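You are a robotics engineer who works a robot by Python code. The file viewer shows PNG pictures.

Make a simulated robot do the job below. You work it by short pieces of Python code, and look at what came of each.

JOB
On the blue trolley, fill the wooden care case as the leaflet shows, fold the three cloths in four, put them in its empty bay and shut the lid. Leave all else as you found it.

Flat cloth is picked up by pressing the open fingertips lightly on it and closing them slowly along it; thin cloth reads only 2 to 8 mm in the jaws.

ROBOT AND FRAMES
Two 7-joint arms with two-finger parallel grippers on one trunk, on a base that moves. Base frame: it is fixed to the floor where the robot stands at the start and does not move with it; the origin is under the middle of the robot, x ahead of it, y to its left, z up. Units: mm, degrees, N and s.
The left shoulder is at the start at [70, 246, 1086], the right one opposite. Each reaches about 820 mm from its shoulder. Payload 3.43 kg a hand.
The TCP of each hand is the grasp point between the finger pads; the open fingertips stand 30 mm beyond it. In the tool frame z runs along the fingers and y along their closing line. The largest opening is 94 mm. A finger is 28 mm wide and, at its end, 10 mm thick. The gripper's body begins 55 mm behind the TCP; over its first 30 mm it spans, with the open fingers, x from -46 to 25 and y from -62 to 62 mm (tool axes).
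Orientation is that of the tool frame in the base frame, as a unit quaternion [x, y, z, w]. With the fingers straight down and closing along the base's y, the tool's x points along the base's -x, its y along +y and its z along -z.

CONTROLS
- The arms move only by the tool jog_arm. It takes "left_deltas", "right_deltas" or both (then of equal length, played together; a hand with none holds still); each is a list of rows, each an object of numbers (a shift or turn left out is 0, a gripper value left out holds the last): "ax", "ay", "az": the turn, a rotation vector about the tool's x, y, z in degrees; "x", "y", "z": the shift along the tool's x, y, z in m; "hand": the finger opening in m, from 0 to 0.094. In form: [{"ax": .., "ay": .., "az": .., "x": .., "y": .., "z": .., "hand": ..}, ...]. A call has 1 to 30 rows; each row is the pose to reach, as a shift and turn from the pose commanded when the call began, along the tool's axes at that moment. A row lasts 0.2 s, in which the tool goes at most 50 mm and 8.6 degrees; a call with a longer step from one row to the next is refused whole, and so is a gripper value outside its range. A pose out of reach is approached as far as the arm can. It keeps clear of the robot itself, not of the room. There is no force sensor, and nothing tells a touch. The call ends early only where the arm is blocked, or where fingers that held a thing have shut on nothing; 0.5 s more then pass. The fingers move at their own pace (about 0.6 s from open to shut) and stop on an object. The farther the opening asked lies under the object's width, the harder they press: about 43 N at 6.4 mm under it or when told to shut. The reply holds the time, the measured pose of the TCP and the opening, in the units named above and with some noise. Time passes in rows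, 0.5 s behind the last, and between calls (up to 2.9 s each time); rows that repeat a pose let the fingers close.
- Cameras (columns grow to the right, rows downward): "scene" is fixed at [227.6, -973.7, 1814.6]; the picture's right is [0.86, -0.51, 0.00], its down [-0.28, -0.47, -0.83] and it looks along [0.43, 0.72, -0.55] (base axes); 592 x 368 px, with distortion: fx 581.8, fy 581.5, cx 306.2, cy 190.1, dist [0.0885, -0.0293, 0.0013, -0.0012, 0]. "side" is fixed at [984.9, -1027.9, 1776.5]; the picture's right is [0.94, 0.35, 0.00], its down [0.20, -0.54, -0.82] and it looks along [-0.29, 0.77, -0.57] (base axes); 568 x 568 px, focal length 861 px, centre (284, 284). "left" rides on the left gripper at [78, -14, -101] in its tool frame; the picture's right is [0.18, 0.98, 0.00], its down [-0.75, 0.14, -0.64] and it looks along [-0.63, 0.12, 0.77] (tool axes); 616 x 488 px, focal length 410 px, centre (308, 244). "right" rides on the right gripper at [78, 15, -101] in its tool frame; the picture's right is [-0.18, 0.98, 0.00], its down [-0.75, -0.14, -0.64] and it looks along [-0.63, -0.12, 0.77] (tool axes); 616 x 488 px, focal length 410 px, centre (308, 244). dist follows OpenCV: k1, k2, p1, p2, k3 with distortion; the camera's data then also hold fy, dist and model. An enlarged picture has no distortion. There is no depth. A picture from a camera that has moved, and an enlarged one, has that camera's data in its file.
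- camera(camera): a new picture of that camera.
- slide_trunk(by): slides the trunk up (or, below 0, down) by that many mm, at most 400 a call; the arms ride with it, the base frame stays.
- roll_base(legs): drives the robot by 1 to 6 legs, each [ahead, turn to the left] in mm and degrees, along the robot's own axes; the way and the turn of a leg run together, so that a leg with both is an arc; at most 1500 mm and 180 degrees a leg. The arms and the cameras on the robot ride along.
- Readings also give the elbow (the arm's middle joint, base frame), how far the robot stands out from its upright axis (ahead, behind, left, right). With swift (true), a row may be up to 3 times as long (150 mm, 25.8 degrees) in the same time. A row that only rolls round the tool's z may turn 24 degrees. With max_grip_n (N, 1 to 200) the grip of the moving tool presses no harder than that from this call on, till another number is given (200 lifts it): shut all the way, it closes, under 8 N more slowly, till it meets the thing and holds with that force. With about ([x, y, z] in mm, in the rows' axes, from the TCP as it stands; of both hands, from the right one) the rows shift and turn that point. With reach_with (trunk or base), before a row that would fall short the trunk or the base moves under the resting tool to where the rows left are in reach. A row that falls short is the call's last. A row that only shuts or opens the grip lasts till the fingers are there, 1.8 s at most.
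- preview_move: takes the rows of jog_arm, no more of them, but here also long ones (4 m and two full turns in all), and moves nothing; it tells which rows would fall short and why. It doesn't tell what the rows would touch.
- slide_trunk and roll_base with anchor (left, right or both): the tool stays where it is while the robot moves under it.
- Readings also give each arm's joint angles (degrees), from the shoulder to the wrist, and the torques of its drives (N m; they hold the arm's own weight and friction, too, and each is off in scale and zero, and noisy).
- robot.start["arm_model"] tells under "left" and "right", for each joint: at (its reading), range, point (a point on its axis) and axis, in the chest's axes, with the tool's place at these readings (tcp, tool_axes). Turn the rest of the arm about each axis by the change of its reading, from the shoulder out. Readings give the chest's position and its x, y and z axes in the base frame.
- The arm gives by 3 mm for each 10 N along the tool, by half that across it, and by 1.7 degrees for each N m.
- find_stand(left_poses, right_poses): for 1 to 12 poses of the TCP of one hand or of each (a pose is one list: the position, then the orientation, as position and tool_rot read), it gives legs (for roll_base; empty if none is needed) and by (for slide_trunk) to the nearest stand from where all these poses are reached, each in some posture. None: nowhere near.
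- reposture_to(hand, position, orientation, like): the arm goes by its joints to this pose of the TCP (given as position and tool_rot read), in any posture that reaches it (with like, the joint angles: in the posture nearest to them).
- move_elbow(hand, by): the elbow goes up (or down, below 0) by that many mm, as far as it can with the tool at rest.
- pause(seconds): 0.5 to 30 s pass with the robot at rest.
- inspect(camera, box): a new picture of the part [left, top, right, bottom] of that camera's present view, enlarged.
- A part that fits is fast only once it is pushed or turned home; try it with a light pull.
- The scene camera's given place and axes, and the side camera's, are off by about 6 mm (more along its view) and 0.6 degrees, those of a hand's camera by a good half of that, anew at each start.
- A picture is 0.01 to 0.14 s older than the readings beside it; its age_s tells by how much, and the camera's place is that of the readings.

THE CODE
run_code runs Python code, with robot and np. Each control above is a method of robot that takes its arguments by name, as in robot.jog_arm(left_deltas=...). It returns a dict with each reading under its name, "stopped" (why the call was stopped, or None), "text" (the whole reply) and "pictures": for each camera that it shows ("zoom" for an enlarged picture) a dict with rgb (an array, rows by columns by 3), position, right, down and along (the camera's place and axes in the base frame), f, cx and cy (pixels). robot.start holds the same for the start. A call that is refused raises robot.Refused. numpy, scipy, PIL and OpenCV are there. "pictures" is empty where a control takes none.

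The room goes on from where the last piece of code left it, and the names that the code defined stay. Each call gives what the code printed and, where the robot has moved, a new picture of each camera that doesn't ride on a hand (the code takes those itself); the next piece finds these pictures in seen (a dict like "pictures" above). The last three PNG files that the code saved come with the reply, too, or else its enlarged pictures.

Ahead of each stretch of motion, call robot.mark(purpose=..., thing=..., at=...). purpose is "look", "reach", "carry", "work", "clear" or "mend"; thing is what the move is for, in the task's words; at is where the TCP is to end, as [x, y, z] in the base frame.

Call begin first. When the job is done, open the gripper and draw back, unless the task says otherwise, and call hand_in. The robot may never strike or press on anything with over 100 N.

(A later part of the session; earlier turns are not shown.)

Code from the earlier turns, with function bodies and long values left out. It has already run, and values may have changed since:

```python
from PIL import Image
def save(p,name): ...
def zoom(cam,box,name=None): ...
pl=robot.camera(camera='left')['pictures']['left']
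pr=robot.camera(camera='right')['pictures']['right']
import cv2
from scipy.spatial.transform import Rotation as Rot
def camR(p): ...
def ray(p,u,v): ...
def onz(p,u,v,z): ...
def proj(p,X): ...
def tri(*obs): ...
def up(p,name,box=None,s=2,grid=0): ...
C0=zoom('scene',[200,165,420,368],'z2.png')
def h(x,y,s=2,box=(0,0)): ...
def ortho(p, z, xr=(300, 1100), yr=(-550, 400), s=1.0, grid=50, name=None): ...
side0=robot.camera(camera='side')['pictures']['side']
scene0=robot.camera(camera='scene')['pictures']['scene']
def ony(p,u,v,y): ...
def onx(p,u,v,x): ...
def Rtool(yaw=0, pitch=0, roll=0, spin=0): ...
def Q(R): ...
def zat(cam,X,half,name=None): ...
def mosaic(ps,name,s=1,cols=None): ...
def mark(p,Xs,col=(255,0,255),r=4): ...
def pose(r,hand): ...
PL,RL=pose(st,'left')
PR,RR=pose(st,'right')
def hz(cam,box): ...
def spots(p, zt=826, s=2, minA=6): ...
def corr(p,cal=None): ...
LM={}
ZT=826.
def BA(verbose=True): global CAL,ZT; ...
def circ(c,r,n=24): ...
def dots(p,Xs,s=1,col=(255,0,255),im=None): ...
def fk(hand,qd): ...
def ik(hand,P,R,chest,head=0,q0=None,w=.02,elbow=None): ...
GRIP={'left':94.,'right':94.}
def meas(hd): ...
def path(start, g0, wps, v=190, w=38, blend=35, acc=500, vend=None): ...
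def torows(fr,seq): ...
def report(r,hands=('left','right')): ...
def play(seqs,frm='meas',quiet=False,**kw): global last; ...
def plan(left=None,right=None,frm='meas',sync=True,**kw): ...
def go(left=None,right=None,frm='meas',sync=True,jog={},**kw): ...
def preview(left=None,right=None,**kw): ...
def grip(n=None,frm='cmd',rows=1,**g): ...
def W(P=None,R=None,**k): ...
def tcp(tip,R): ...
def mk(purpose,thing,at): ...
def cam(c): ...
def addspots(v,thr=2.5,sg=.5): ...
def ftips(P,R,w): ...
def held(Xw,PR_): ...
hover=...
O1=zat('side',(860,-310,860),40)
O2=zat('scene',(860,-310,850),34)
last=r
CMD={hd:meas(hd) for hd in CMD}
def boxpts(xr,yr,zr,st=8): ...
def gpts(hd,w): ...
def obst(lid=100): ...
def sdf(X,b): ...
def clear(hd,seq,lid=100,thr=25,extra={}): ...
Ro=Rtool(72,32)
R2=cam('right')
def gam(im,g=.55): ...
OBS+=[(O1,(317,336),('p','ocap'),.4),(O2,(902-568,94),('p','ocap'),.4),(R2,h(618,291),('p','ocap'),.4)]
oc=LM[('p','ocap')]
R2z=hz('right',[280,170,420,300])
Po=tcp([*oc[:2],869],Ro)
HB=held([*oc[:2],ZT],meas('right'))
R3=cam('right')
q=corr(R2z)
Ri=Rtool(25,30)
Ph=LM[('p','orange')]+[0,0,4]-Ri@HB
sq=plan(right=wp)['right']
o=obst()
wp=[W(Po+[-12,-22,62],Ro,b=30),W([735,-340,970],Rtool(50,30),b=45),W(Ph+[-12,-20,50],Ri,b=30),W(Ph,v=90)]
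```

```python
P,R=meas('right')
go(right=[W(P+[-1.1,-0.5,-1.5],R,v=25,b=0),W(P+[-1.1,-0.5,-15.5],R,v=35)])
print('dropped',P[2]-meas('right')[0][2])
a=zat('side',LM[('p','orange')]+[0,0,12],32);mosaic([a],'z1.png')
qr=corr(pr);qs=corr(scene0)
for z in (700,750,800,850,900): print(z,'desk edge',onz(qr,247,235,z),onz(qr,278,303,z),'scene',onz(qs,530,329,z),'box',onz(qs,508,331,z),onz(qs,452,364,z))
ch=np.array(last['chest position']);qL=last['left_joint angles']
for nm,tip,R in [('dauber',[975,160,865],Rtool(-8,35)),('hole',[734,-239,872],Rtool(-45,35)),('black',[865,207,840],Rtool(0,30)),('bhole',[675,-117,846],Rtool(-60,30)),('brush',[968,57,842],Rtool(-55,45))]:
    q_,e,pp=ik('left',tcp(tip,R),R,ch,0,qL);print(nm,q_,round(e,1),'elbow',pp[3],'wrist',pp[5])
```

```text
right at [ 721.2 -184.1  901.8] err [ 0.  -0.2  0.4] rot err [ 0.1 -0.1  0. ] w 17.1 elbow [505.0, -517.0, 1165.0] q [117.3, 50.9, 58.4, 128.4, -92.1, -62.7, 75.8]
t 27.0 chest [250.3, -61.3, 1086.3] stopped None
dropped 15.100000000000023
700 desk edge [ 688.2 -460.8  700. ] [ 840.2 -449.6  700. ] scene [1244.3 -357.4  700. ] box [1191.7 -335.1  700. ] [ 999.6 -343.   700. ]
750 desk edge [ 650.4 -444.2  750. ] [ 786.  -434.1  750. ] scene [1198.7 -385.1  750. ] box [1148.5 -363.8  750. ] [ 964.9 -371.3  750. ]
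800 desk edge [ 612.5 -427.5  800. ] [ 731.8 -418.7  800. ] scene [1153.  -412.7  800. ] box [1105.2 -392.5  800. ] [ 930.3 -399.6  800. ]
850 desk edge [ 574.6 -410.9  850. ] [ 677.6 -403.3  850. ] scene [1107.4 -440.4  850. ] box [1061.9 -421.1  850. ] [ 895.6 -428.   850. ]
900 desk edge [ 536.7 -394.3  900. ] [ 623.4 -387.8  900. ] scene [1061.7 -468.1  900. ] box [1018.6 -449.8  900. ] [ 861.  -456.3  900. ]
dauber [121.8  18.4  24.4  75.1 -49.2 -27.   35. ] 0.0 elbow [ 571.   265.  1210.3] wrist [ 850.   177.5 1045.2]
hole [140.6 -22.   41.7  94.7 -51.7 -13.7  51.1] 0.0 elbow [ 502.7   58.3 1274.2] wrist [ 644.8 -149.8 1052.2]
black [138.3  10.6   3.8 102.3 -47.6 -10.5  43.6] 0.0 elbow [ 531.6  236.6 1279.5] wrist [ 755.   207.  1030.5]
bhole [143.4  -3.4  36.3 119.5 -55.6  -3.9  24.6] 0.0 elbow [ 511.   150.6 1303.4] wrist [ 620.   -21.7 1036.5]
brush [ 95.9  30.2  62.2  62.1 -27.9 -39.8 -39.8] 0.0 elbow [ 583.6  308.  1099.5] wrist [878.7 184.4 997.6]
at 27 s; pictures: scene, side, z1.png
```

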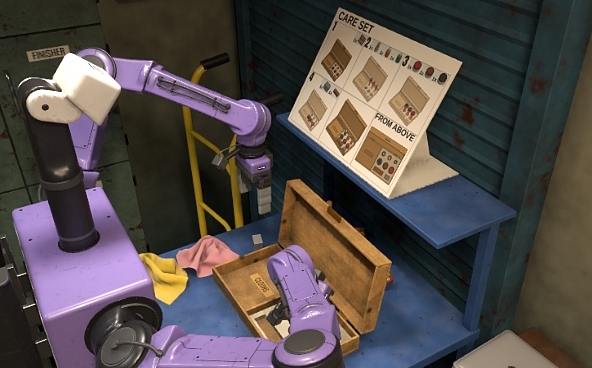

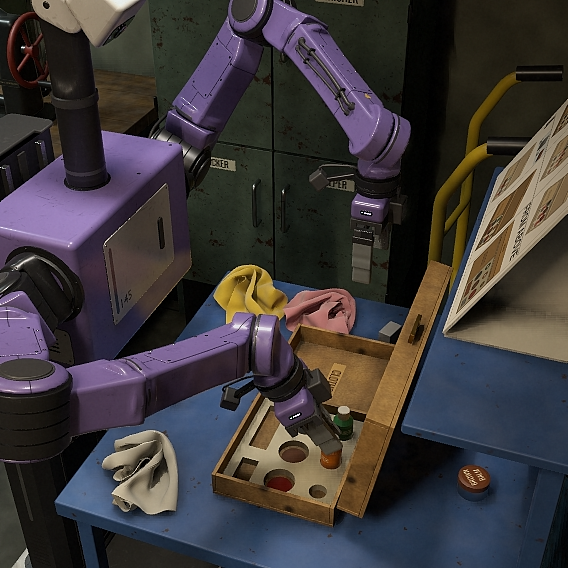

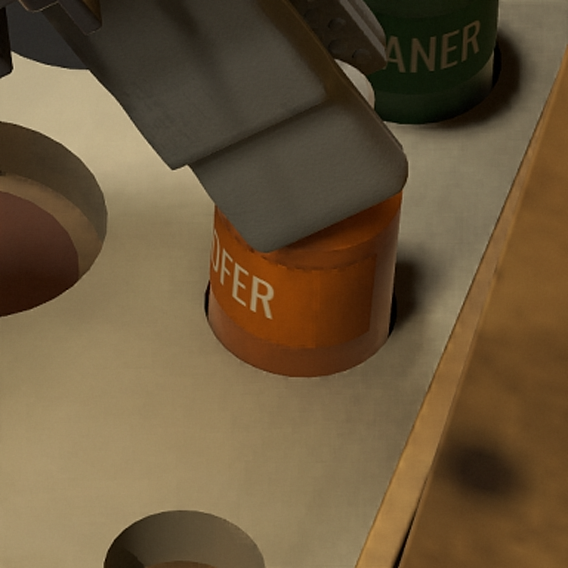

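```python
P,R=meas('right')
EX={'cash':(np.array([965,-540,850.]),np.array([105,112,50.]),np.eye(3)),'desk':(np.array([900,-620,790.]),np.array([300,205,25.]),np.eye(3))}
Rd=Rtool(-15,42)
wr=[W(P-45*R[:,2]+[0,0,8],R,v=120,b=25),W([720,-400,965],Rtool(60,35),g=55)]
wl=[W([720,185,990],Rtool(-10,25),g=60,b=50),W(tcp([850,190,905],Rd),Rd,g=45)]
sq=plan(left=wl,right=wr);clear('left',sq['left']);clear('right',sq['right'],extra=EX)
mk('clear','orange proofer bottle',[720,-400,965])
grip(right=34)
mk('reach','dauber',tcp([975,160,865],Rd))
go(left=wl,right=wr)
L1=cam('left');Image.fromarray(gam(cv2.resize(L1['rgb'],None,fx=2,fy=2,interpolation=cv2.INTER_CUBIC))).save('z1.png')
```

```text
left 10 rows; near: {}
right 10 rows; near: {}
right at [ 721.3 -184.2  901.6] err [ 0.1 -0.3  0.2] rot err [ 0.1 -0.1  0. ] w 34.0 elbow [505.0, -517.0, 1165.0] q [117.3, 50.9, 58.4, 128.4, -92.1, -62.7, 75.8]
t 27.5 chest [250.2, -61.3, 1086.3] stopped None
left at [830.4 195.1 926.6] err [-0.2 -0.1 -0.7] rot err [-0.  -0.2 -0. ] w 45.3 elbow [468.0, 369.0, 1256.0] q [146.8, 41.4, 16.1, 114.7, -101.2, -21.7, 67.6]
right at [ 719.2 -400.2  965.1] err [-0.8 -0.2  0.1] rot err [ 0.2 -0.1 -0.2] w 54.8 elbow [346.0, -598.0, 1088.0] q [124.4, 90.2, 61.4, 113.3, -43.0, -80.0, -17.5]
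t 30.0 chest [250.1, -61.0, 1085.2] stopped None
at 30 s; pictures: scene, side, z1.png
```

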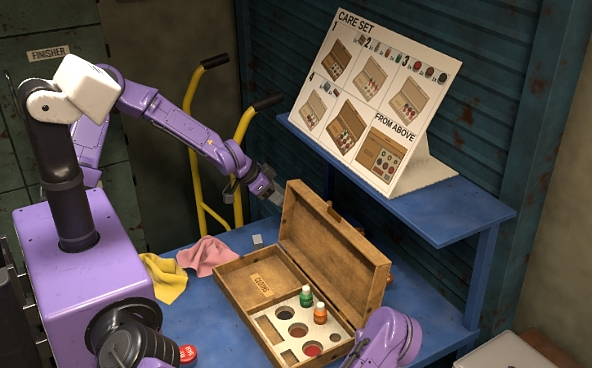

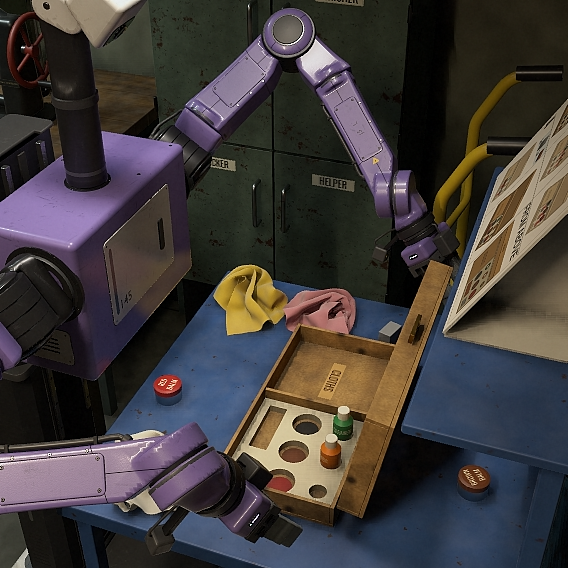

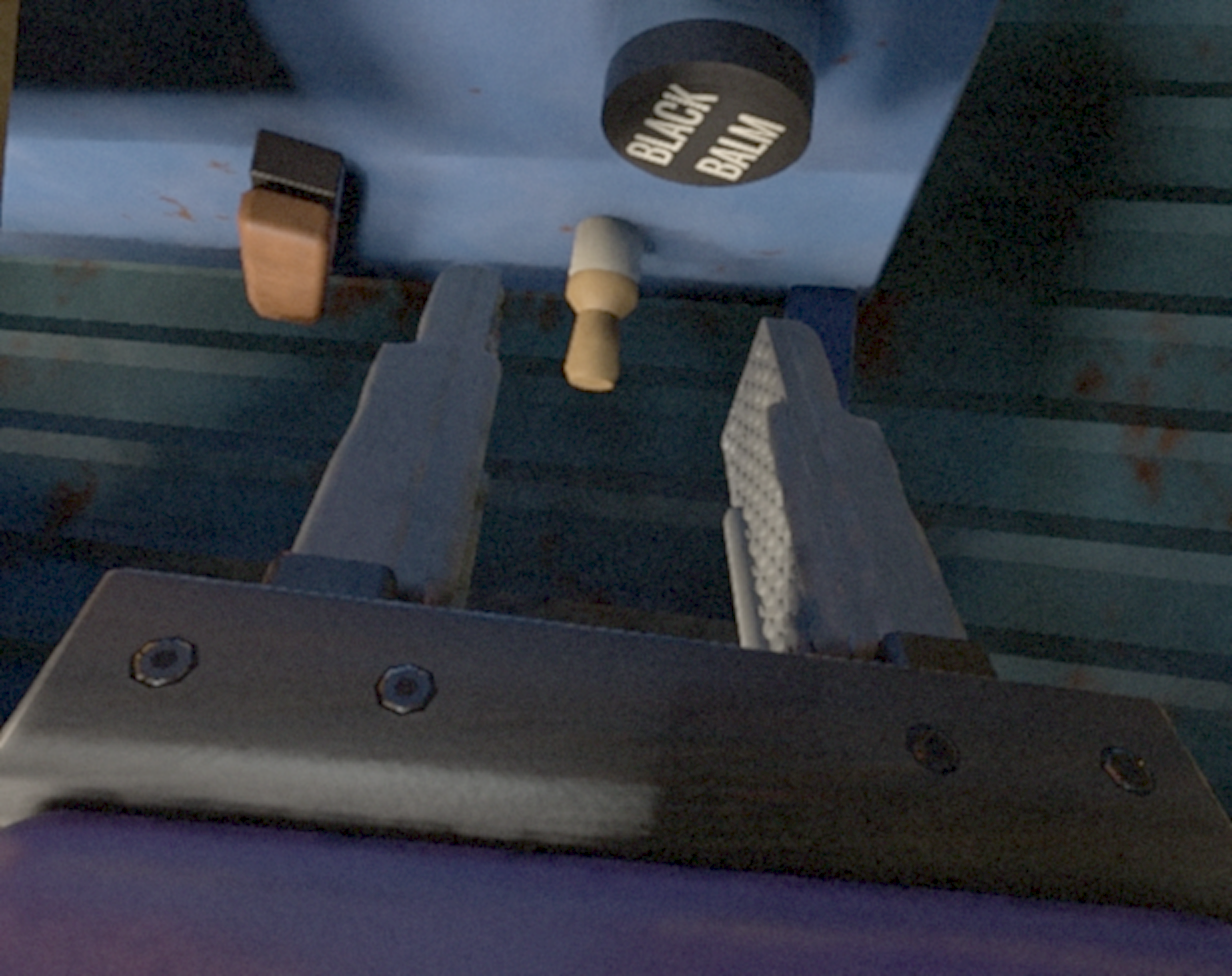

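```python
D1=hz('left',[245,100,365,200]);K1=hz('left',[290,0,420,100]);Br1=hz('left',[80,55,215,165])
D2=zat('scene',(975,160,880),32)
mosaic([gam(D1['rgb']),gam(D2['rgb'])],'z1.png');mosaic([gam(K1['rgb']),gam(Br1['rgb'])],'z2.png')
```

```text
at 30 s; pictures: z1.png, z2.png
```

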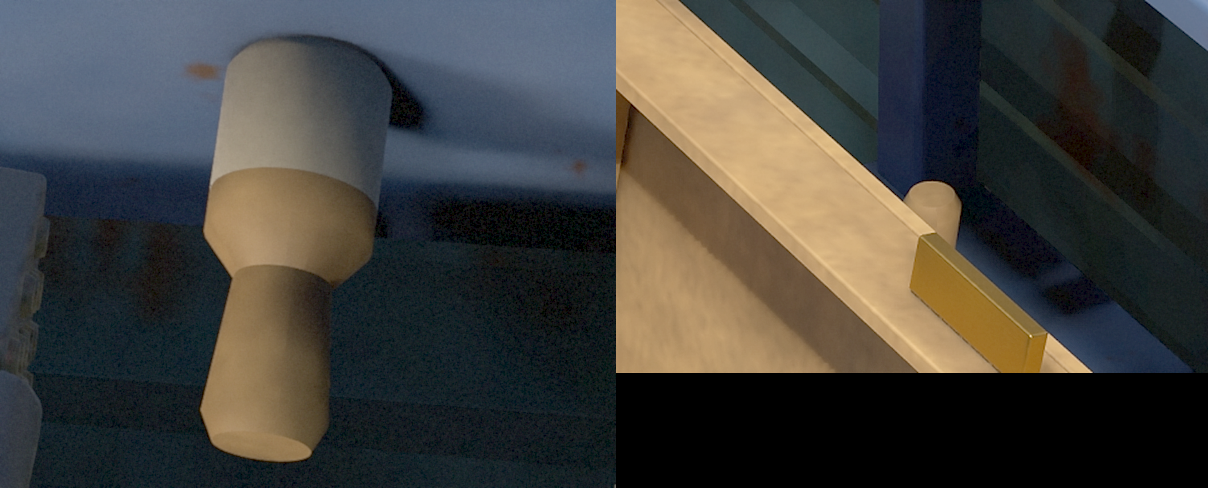

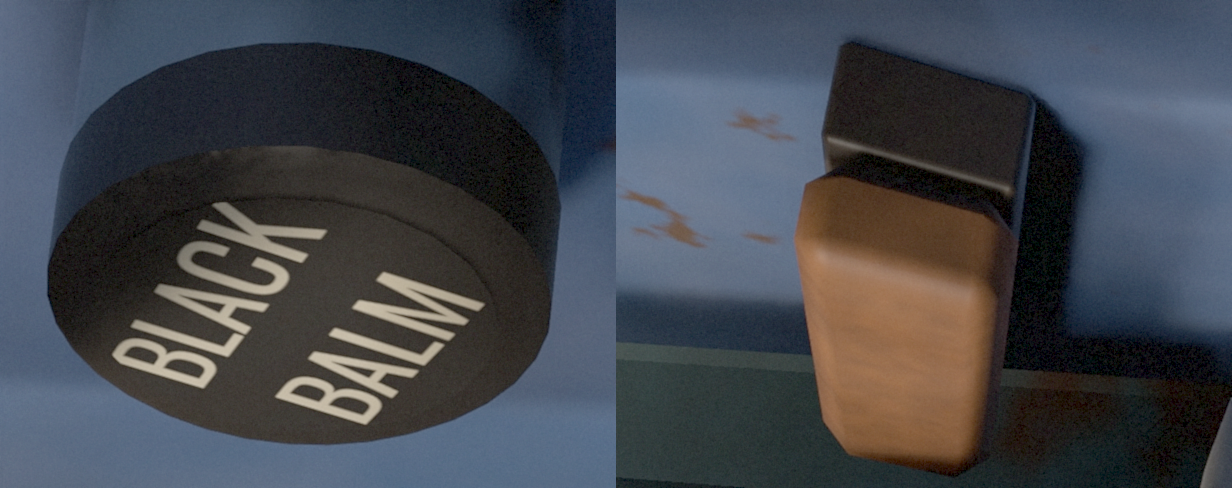

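```python
LM[('p','dtop')]=np.array([975,160,880.]);OBS+=[(D1,(262,446),('p','dtop'),.4),(D2,(933-616,193),('p','dtop'),.6)]
BA();dt=LM[('p','dtop')];print('dauber top',dt)
q=corr(D1)
def onaxis(q,u,v,c):
    o,d=ray(q,u,v);t=(c[:2]-o[:2])@d[:2]/(d[:2]@d[:2]);return o+t*d,t
for nm,a,b in [('foot',(227,68),(392,90)),('white top',(210,196),(379,216)),('ferrule',(204,232),(373,252)),('waist',(232,278),(331,290)),('knob',(201,410),(329,424))]:
    A,_=onaxis(q,*a,dt);B,_=onaxis(q,*b,dt);print(nm,(A+B)/2,np.linalg.norm(A-B))
def fitcirc(q,uvs,z):
    X=np.array([onz(q,u,v,z) for u,v in uvs])[:,:2];A=np.c_[2*X,np.ones(len(X))];s=np.linalg.lstsq(A,(X**2).sum(1),rcond=None)[0]
    r=np.sqrt(s[2]+s[0]**2+s[1]**2);return np.array([s[0],s[1],z]),r,np.abs(np.linalg.norm(X-s[:2],axis=1)-r).max()
q=corr(K1)
for z in (845,846,847,848):print(fitcirc(q,[(48,275),(130,170),(260,146),(420,178),(530,260),(548,330),(480,407),(330,444),(200,425),(90,365)],z))
q=corr(Br1);print('brush foot',onz(q,846-616,40,ZT),onz(q,1034-616,95,ZT))
for z in (842,845,848): print(z,[onz(q,u-616,v,z) for u,v in[(812,255),(992,292),(968,472),(840,455)]])
q=corr(R2z);print(onz(q,221,317,ZT),onz(q,390,302,ZT))
T1=zat('side',(938,-142,840),32);T2=zat('side',(430,-110,840),32);mosaic([gam(T1['rgb'],.7),T2],'z1.png')
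```

```text
side [-1.04, -1.68, -3.78, -0.26, -0.09, 0.11] n 71 med 0.1
scene [0.71, 0.53, 2.21, -0.09, -0.31, -0.09] n 51 med 0.11
left [-0.31, 0.45, -0.12, -0.05, -0.22, -0.14] n 10 med 0.11
right [-0.59, 2.79, 6.36, -0.14, 0.05, -0.17] n 25 med 0.09
ZT 818.8315008895008 known res [0.6 2.1 1.  2.1 1.  0.2 0.1 0.1 0.3 0.2 0.2 0.3 0.5 0.6]
dauber top [972.6 160.9 875.1]
foot [972.1 160.7 820.5] 23.86029166685195
white top [972.1 161.  839.7] 24.16449877170325
ferrule [972.1 160.8 845.2] 24.09722073916441
waist [972.4 160.6 851.3] 14.092635981097152
knob [972.3 160.8 870.9] 18.0103555909615
(array([870.7, 198.2, 845. ]), np.float64(22.927969951195404), np.float64(0.5625488076330143))
(array([869.1, 198.3, 846. ]), np.float64(22.707932669716484), np.float64(0.5571500867484716))
(array([867.5, 198.5, 847. ]), np.float64(22.487895388264047), np.float64(0.5517513658315316))
(array([865.9, 198.6, 848. ]), np.float64(22.26785810677794), np.float64(0.5463526449545775))
brush foot [920.1  58.1 818.8] [931.8  80.2 818.8]
842 [array([938.5,  46.4, 842. ]), array([947.2,  70.4, 842. ]), array([1033.5,   21.4,  842. ]), array([1029.5,   -4. ,  842. ])]
845 [array([932. ,  51.1, 845. ]), array([940.4,  74.4, 845. ]), array([1024.3,   26.8,  845. ]), array([1020.4,    2.1,  845. ])]
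848 [array([925.5,  55.7, 848. ]), array([933.7,  78.4, 848. ]), array([1015.2,   32.2,  848. ]), array([1011.3,    8.2,  848. ])]
[998.3  24.7 818.8] [946.4  53.  818.8]
at 30 s; pictures: z1.png
```

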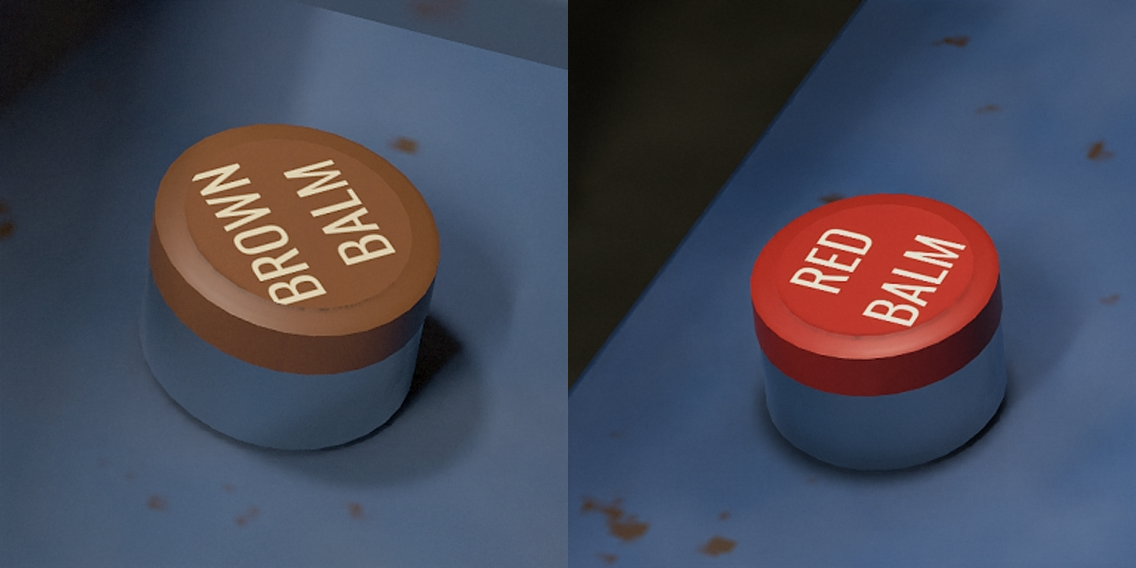

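```python
def cylb(c,r,z0,z1): return (np.array([c[0],c[1],(z0+z1)/2]),np.array([r,r,(z1-z0)/2]),np.eye(3))
EX.update({'blacktin':cylb((867,198),22,819,848),'block':cylb((735,145),22,819,850),'gb':cylb((733,-117),13,825,886),'ob':cylb((733.7,-178),13,825,886)})
knob=np.array([972.3,160.8,870.9]);Pd=knob-18*Rd[:,2]
w1=[W(Pd-45*Rd[:,2]+[0,0,-5],Rd,g=40),W(Pd,g=36,v=90)]
Rt=Rtool(-45,42);HBd=held([*knob[:2],ZT],(Pd,Rd));Ph=LM[('p','tan')]+[0,0,4]-Rt@HBd
w2=[W(Pd+[-20,6,30],Rd,g=18,v=120,b=20),W([790,195,965],Rtool(-15,42),b=50),W([695,130,985],Rtool(-25,42),b=50),W(Ph+[-25,15,62],Rt,b=35),W(Ph,v=90)]
sq=plan(left=w1+w2)['left'];clear('left',sq,extra=EX);preview(left=w1+w2)
o={**obst(),**EX};print([round(min(sdf(circ(P+R@HBd,12),b).min() for b in o.values())) for P,R,g in sq])
```

```text
left 28 rows; near: {('wrist', 'shelf'): (20.9, 6), ('fing', 'lid'): (15.4, 27), ('fing', 'ob'): (17.6, 27), ('fing', 'back'): (21.3, 27), ('fing', 'cr'): (24.2, 27)}
28 rows: every row is in reach
[12, 8, 15, 25, 15, 6, 21, 35, 19, 31, 42, 57, 58, 56, 57, 56, 60, 60, 56, 27, 22, 20, 18, 19, 25, 26, 12, 4]
at 30 s; pictures: scene, side
```

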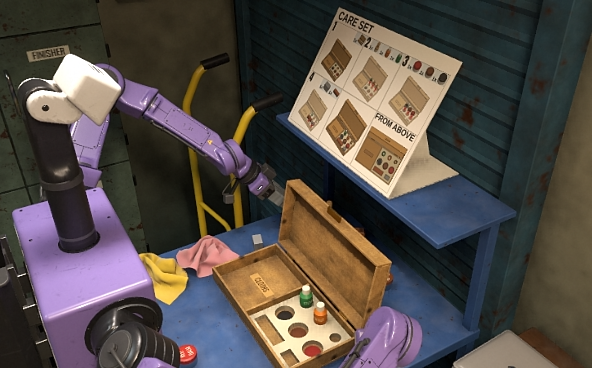

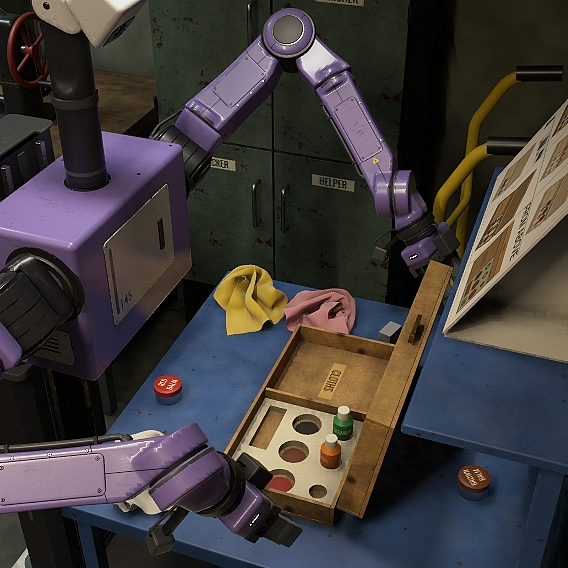

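```python
mk('reach','dauber',Pd)
go(left=w1)
L2=cam('left');q=corr(L2)
Image.fromarray(dots(q,np.r_[circ(knob,9),circ([*knob[:2],845.2],12),circ([*knob[:2],ZT],12)],im=gam(cv2.resize(L2['rgb'],None,fx=2,fy=2,interpolation=cv2.INTER_CUBIC)),s=2)).save('z1.png')
```

```text
left at [960.5 163.3 884.4] err [-0.2 -0.6  0.1] rot err [0.1 0.1 0. ] w 35.3 elbow [565.0, 305.0, 1189.0] q [118.5, 27.8, 32.1, 78.9, -70.6, -20.9, 37.6]
t 32.0 chest [250.1, -61.4, 1085.2] stopped None
at 32 s; pictures: scene, side, z1.png
```

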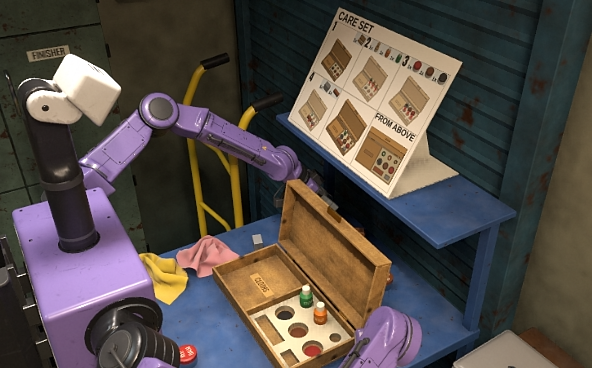

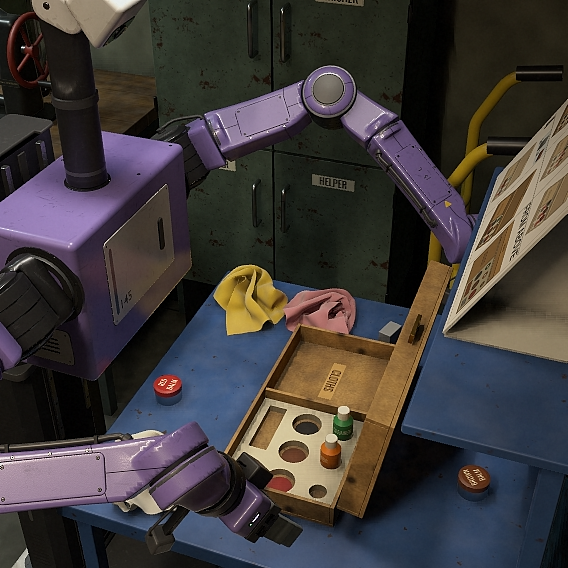

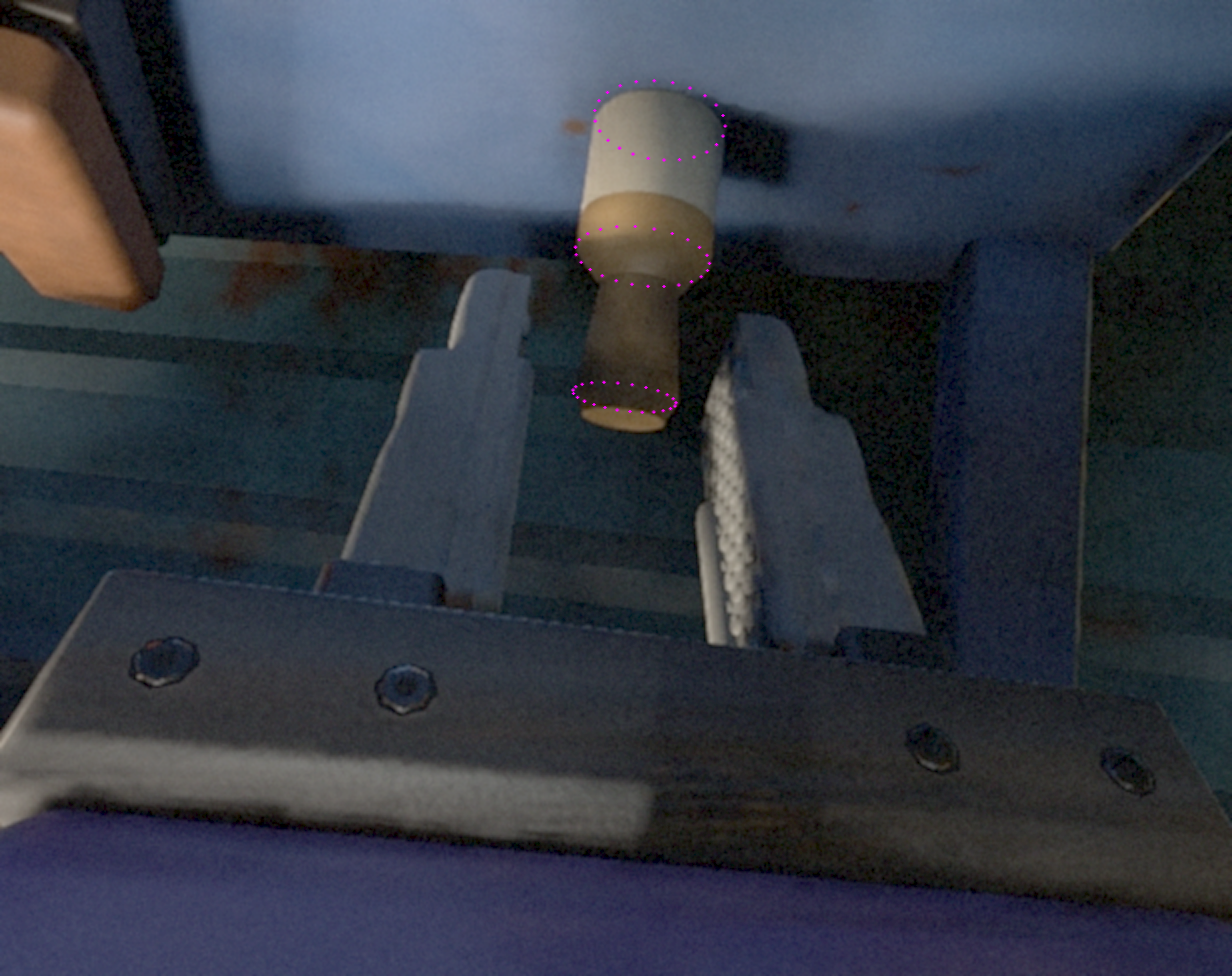

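```python
r=grip(n=15,left=0)
HBd=held([*knob[:2],ZT],meas('left'));HBd[1]=0
if 14<r['left_width']<20:
    Ph=LM[('p','tan')]+[0,0,4]-Rt@HBd
    mk('carry','dauber',Ph-[0,0,15.5])
    w2=[W(Pd+[-20,6,30],Rd,v=120,b=20),W([790,195,965],Rtool(-15,42),b=50),W([685,130,990],Rtool(-25,42),b=50),W(Ph+[-28,12,70],Rt,b=35),W(Ph,v=90)]
    go(left=w2)
    hv=hover('left',HBd,12,LM[('p','tan')],13,hts=(0,26.3))
```

```text
left at [960.7 164.1 884.7] err [0.  0.2 0.4] rot err [0.2 0.1 0.1] w 16.6 elbow [565.0, 305.0, 1189.0] q [118.5, 27.9, 32.1, 78.8, -70.4, -21.0, 37.4]
t 33.9 chest [250.1, -61.3, 1085.2] stopped None
left at [ 724.9 -230.1  907.8] err [-0.6  0.2  1.3] rot err [-0.  -0.1 -0.1] w 16.6 elbow [567.0, 132.0, 1233.0] q [124.3, -5.3, 55.2, 98.7, -100.3, -33.2, 88.1]
t 39.2 chest [250.2, -61.5, 1086.2] stopped None
bottom [ 733.7 -238.8  842. ] target [ 734.1 -239.   836.7] diff [ 0.4 -0.2 -5.3]
at 39 s; pictures: scene, side, z1.png, z2.png
```

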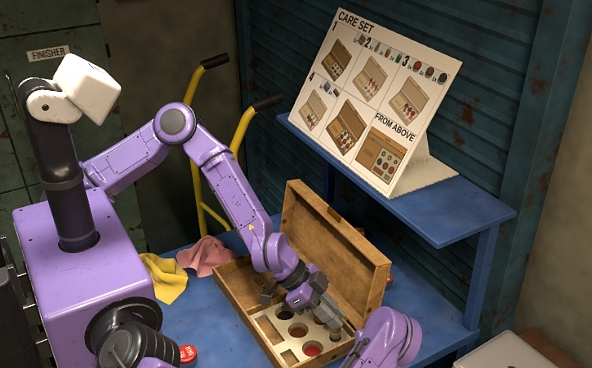

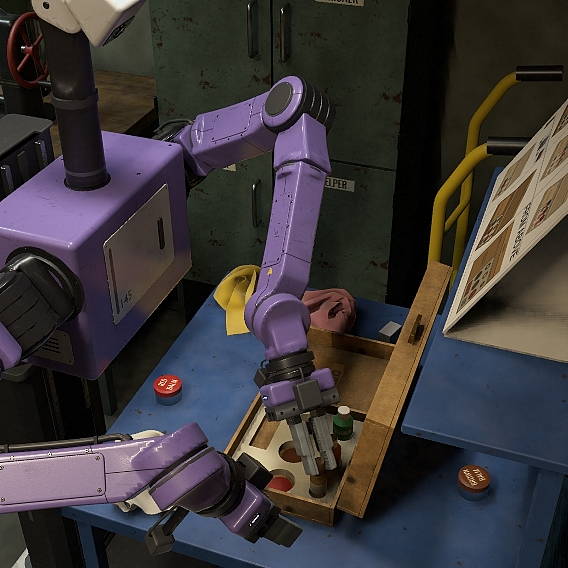

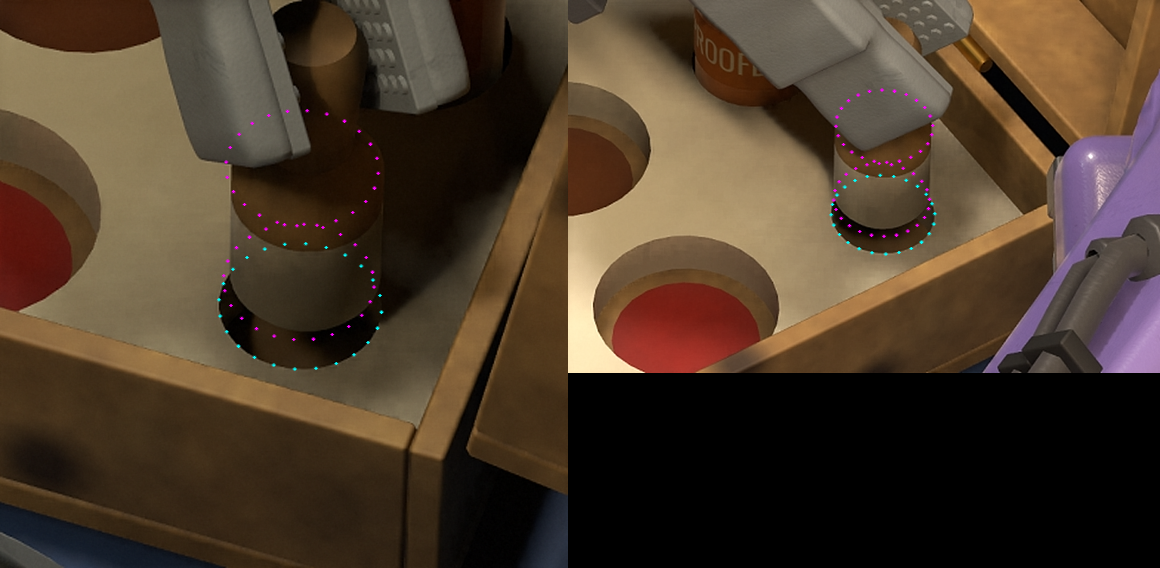

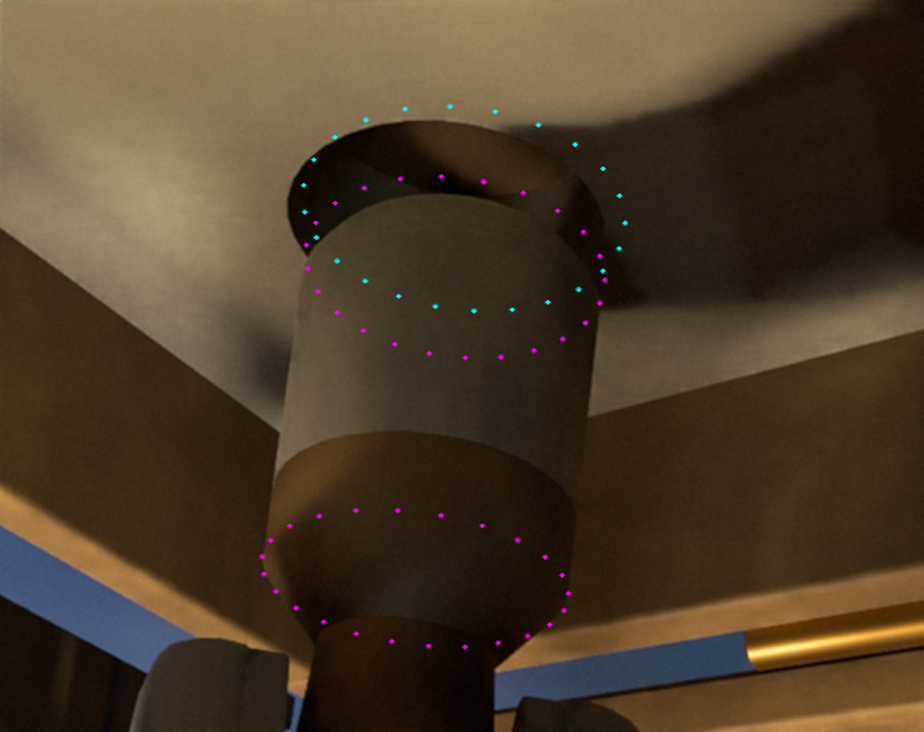

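```python
P,R=meas('left')
go(left=[W(P+[-0.3,-1.3,-2.5],R,v=25,b=0),W(P+[-0.3,-1.3,-17.2],R,v=35)])
print('dropped',P[2]-meas('left')[0][2])
a=zat('side',LM[('p','tan')]+[0,0,12],32);b=zat('scene',LM[('p','tan')]+[0,0,12],34);mosaic([gam(a['rgb'],.7),b],'z1.png')
q=corr(T1);print(fitcirc(q,[(155,215),(175,160),(260,124),(360,150),(430,215),(437,265),(400,315),(320,336),(230,313),(175,265)],846.3))
print(fitcirc(q,[(146,340),(190,410),(300,449),(380,425),(410,385)],ZT+.5))
q=corr(T2);print(fitcirc(q,[(u-568,v) for u,v in[(751,280),(775,230),(885,194),(975,220),(1000,268),(975,325),(875,358),(785,335)]],846.3))
print(fitcirc(q,[(u-568,v) for u,v in[(765,410),(800,452),(880,471),(960,446),(1003,390)]],ZT+.5))
```

```text
left at [ 725.  -232.3  891.1] err [ 0.4 -0.9  0.5] rot err [-0.  -0.1  0. ] w 16.6 elbow [572.0, 127.0, 1223.0] q [122.1, -6.5, 54.3, 97.9, -104.3, -33.2, 91.3]
t 40.3 chest [250.2, -61.5, 1086.2] stopped None
dropped 16.699999999999932
(array([ 937.3, -142.9,  846.3]), np.float64(22.319377479722984), np.float64(0.6671311447087369))
(array([ 937.9, -143.3,  819.3]), np.float64(21.416966456317315), np.float64(0.11417532020390908))
(array([ 436.6, -119.5,  846.3]), np.float64(22.65336890096931), np.float64(0.975673358296735))
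(array([ 436.4, -120.6,  819.3]), np.float64(21.95124317687832), np.float64(0.22449781065190777))
at 40 s; pictures: scene, side, z1.png
```

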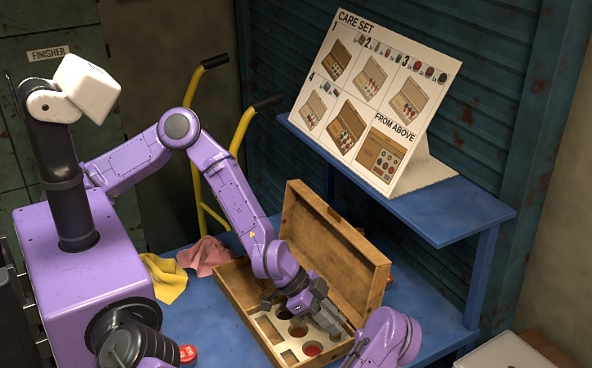

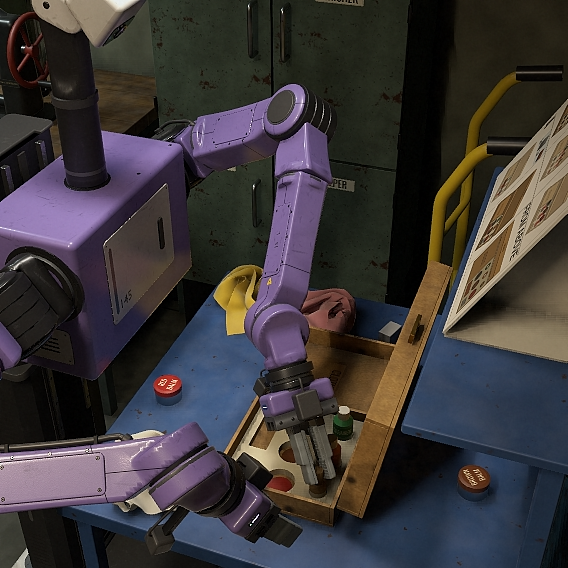

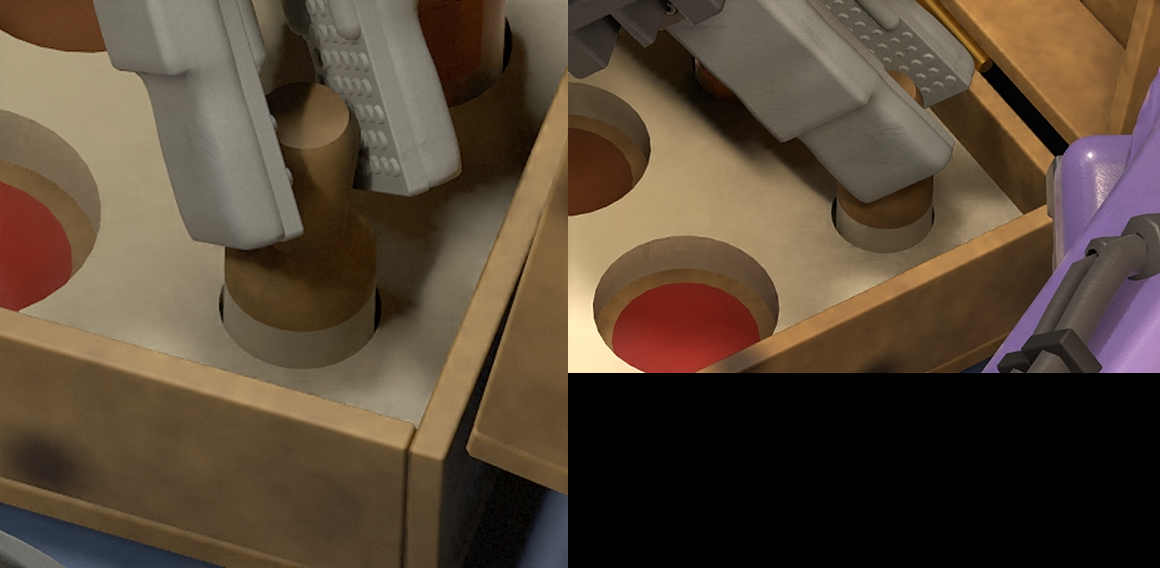

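```python
def sdf(X,b):
    if len(b)==4:
        c,r,z0,z1=b;d=np.stack([np.linalg.norm(X[:,:2]-np.array(c[:2]),axis=1)-r,np.abs(X[:,2]-(z0+z1)/2)-(z1-z0)/2],1)
    else: d=np.abs((X-b[0])@b[2])-b[1]
    return np.linalg.norm(np.maximum(d,0),axis=1)+np.minimum(d.max(1),0)
for k in ('gb','ob','blacktin'): EX.pop(k,None)
for k,rb,zb,zt in(('green',15,867,886),('orange',15,867,886),('tan',12,854,882)):
    EX[k]=(LM[('p',k)],rb,825,zb);EX[k+'cap']=(LM[('p',k)],9.5,825,zt)
def tingrasp(c,yaw,p,low=14.5,dz=0):
    R=Rtool(yaw,p);f=np.array([np.cos(np.radians(yaw)),np.sin(np.radians(yaw)),0]);s=np.sin(np.radians(p))
    tip=np.array([c[0],c[1],c[2]+low+14*s+dz])+f*min(8,12*s);return tcp(tip,R),R
for yaw in(-65,-75,-85):
    P_,R_=tingrasp([*LM[('p','black')][:2],825.5],yaw,20);print(yaw,end=' ');clear('left',[(P_,R_,52)],thr=10,extra=EX)
blk=np.array([867.5,198.5,ZT]);Pk,Rk=tingrasp(blk,-12,20)
P,R=meas('left');GRIP['left']=30
wl=[W(P-30*R[:,2]+[0,0,35],R,v=120,b=25),W([690,130,985],Rtool(-25,28),g=55,b=60),W(Pk+[-45,8,45],Rk,g=66,b=30),W(Pk,v=90)]
clear('left',plan(left=wl)['left'],extra=EX);preview(left=wl);GRIP['left']=0
```

```text
-65 left 1 rows; near: {('fing', 'div'): (1.0, 0), ('fing', 'foam'): (3.0, 0), ('fing', 'green'): (3.1, 0), ('fing', 'greencap'): (7.9, 0)}
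-75 left 1 rows; near: {('fing', 'div'): (5.3, 0), ('fing', 'foam'): (3.0, 0), ('fing', 'green'): (3.2, 0), ('fing', 'greencap'): (4.5, 0)}
-85 left 1 rows; near: {('fing', 'foam'): (3.0, 0), ('fing', 'green'): (0.3, 0), ('fing', 'greencap'): (5.4, 0)}
left 21 rows; near: {('fing', 'back'): (16.6, 0), ('fing', 'cr'): (17.4, 0), ('fing', 'lid'): (13.0, 0), ('fing', 'orange'): (21.6, 0), ('fing', 'orangecap'): (13.6, 0), ('fing', 'tan'): (14.6, 0), ('fing', 'tancap'): (3.8, 0), ('fing', 'table'): (14.0, 20)}
21 rows: every row is in reach
at 40 s; pictures: scene, side
```

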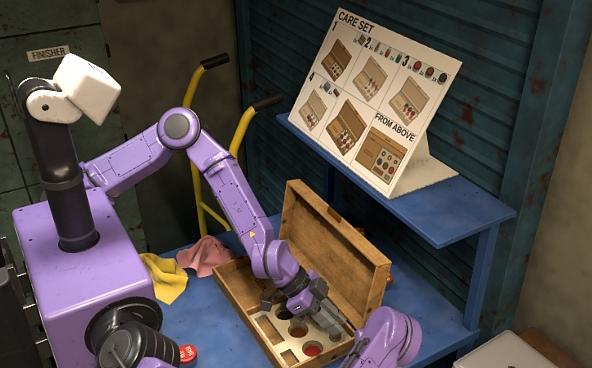

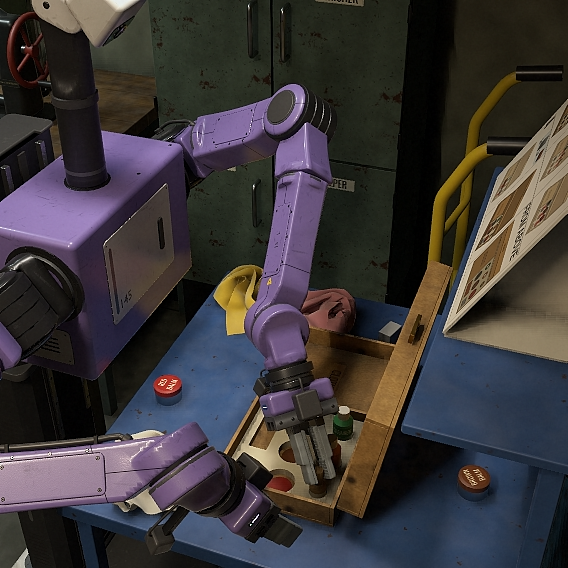

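```python
Pk,Rk=tingrasp(blk,-12,20,low=16)
wl[2]=W(Pk+[-45,8,45],Rk,g=66,b=30);wl[3]=W(Pk,v=90)
mk('clear','dauber',wl[0]['P'])
grip(left=30)
mk('reach','black balm tin',Pk)
go(left=wl)
L3=cam('left');q=corr(L3)
Image.fromarray(dots(q,np.r_[circ([*blk[:2],846.5],22.5,36),circ([*blk[:2],ZT],22,36)],im=gam(cv2.resize(L3['rgb'],None,fx=2,fy=2,interpolation=cv2.INTER_CUBIC)),s=2)).save('z1.png')
```

```text
left at [ 725.2 -231.4  890.2] err [ 0.6  0.  -0.4] rot err [-0.5  0.2  0. ] w 29.6 elbow [573.0, 129.0, 1222.0] q [121.8, -6.1, 54.2, 98.0, -105.0, -32.9, 91.6]
t 40.9 chest [250.2, -61.4, 1086.1] stopped None
left at [861.1 199.5 870.6] err [-0.4 -0.3  2.8] rot err [0.4 0.2 0.2] w 64.6 elbow [532.0, 351.0, 1200.0] q [124.2, 38.6, 35.1, 91.5, -58.1, -49.9, 40.1]
t 45.6 chest [250.1, -61.3, 1086.4] stopped None
at 46 s; pictures: scene, side, z1.png
```

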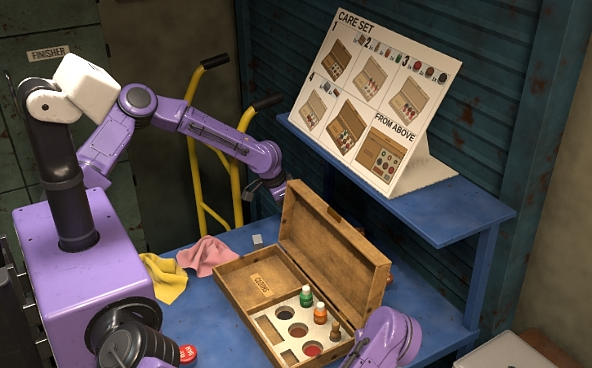

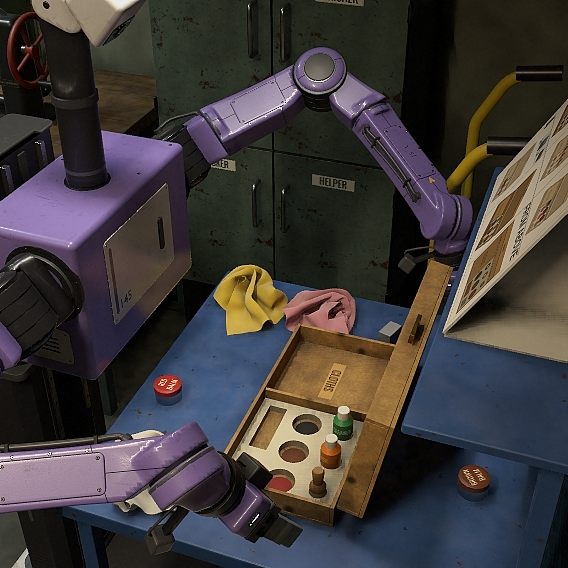

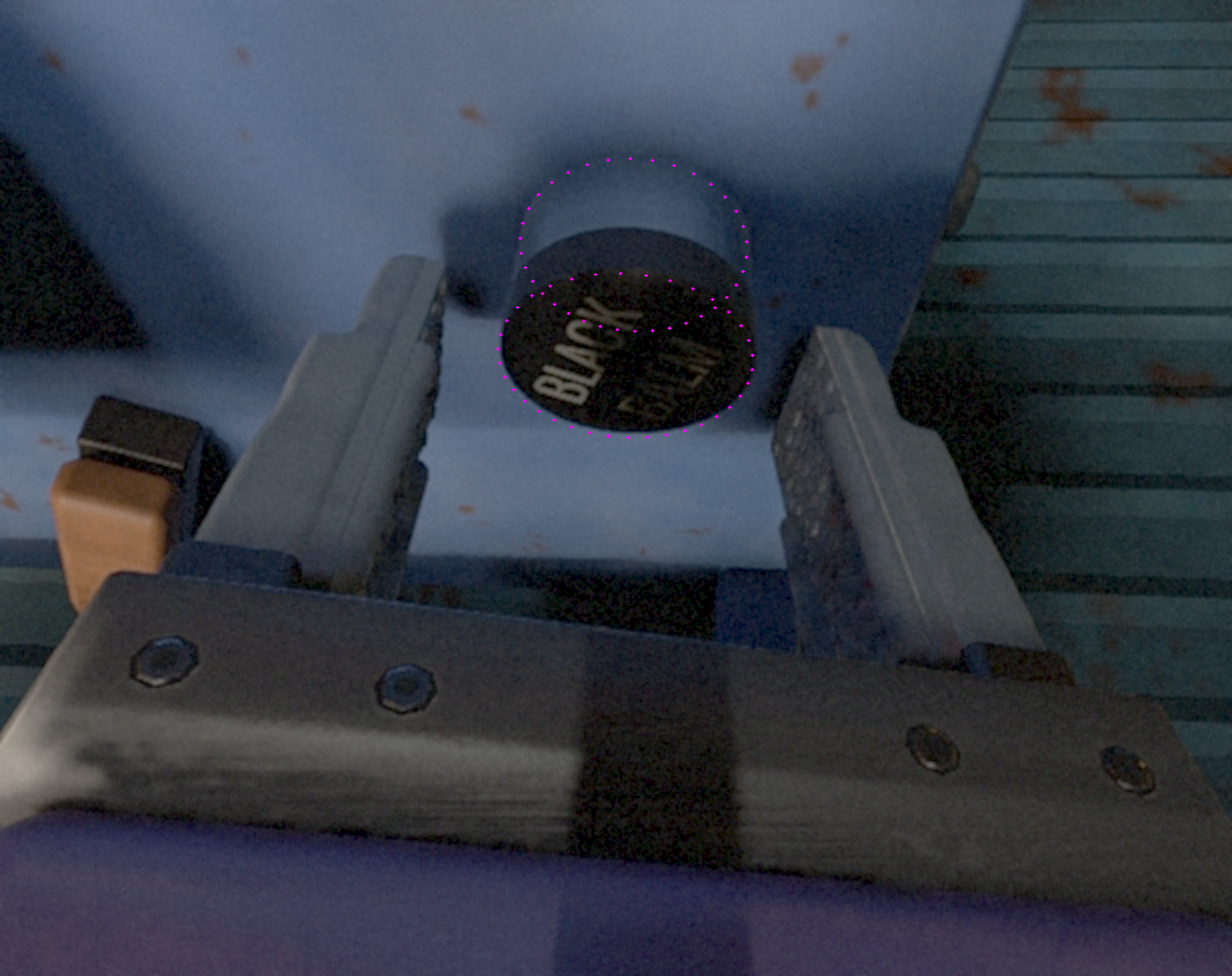

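```python
MOUNT={}
for hd,pp_,P_,R_ in(('left',pl,PL,RL),('right',pr,PR,RR)):
    MOUNT[hd]=(R_.T@(pp_['position']-P_),R_.T@camR(pp_));print(MOUNT[hd][0],MOUNT[hd][1].T.round(3).tolist())
def fresh(hd,n=2):
    ps=[cam(hd) for _ in range(n)];Rc=Rot.from_matrix([camR(p) for p in ps]).mean().as_matrix();Pc=np.mean([p['position'] for p in ps],0)
    R=Rc@MOUNT[hd][1].T;return Pc-R@MOUNT[hd][0],R
for hd in('left','right'):
    for i in range(3):
        P,R=fresh(hd,1);print(hd,P,P-CMD[hd][0],np.degrees(Rot.from_matrix(R@CMD[hd][1].T).as_rotvec()).round(2).tolist())
```

```text
[  77.9  -14.2 -100.5] [[0.182, 0.983, 0.001], [-0.754, 0.141, -0.642], [-0.632, 0.116, 0.767]]
[  77.3   15.5 -101. ] [[-0.186, 0.983, -0.0], [-0.753, -0.143, -0.642], [-0.631, -0.119, 0.767]]
left [861.  199.6 870.6] [-0.5 -0.2  2.7] [0.33, 0.19, 0.14]
left [861.  199.6 870.6] [-0.5 -0.2  2.7] [0.33, 0.19, 0.14]
left [861.  199.6 870.6] [-0.5 -0.2  2.7] [0.33, 0.19, 0.14]
right [ 720.1 -400.   964.5] [ 0.1  0.  -0.5] [0.09, -0.0, -0.24]
right [ 720.1 -400.   964.5] [ 0.1  0.  -0.5] [0.09, -0.0, -0.24]
right [ 720.1 -400.   964.5] [ 0.1  0.  -0.5] [0.09, -0.0, -0.24]
at 46 s; pictures: none, as the robot has not moved
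```

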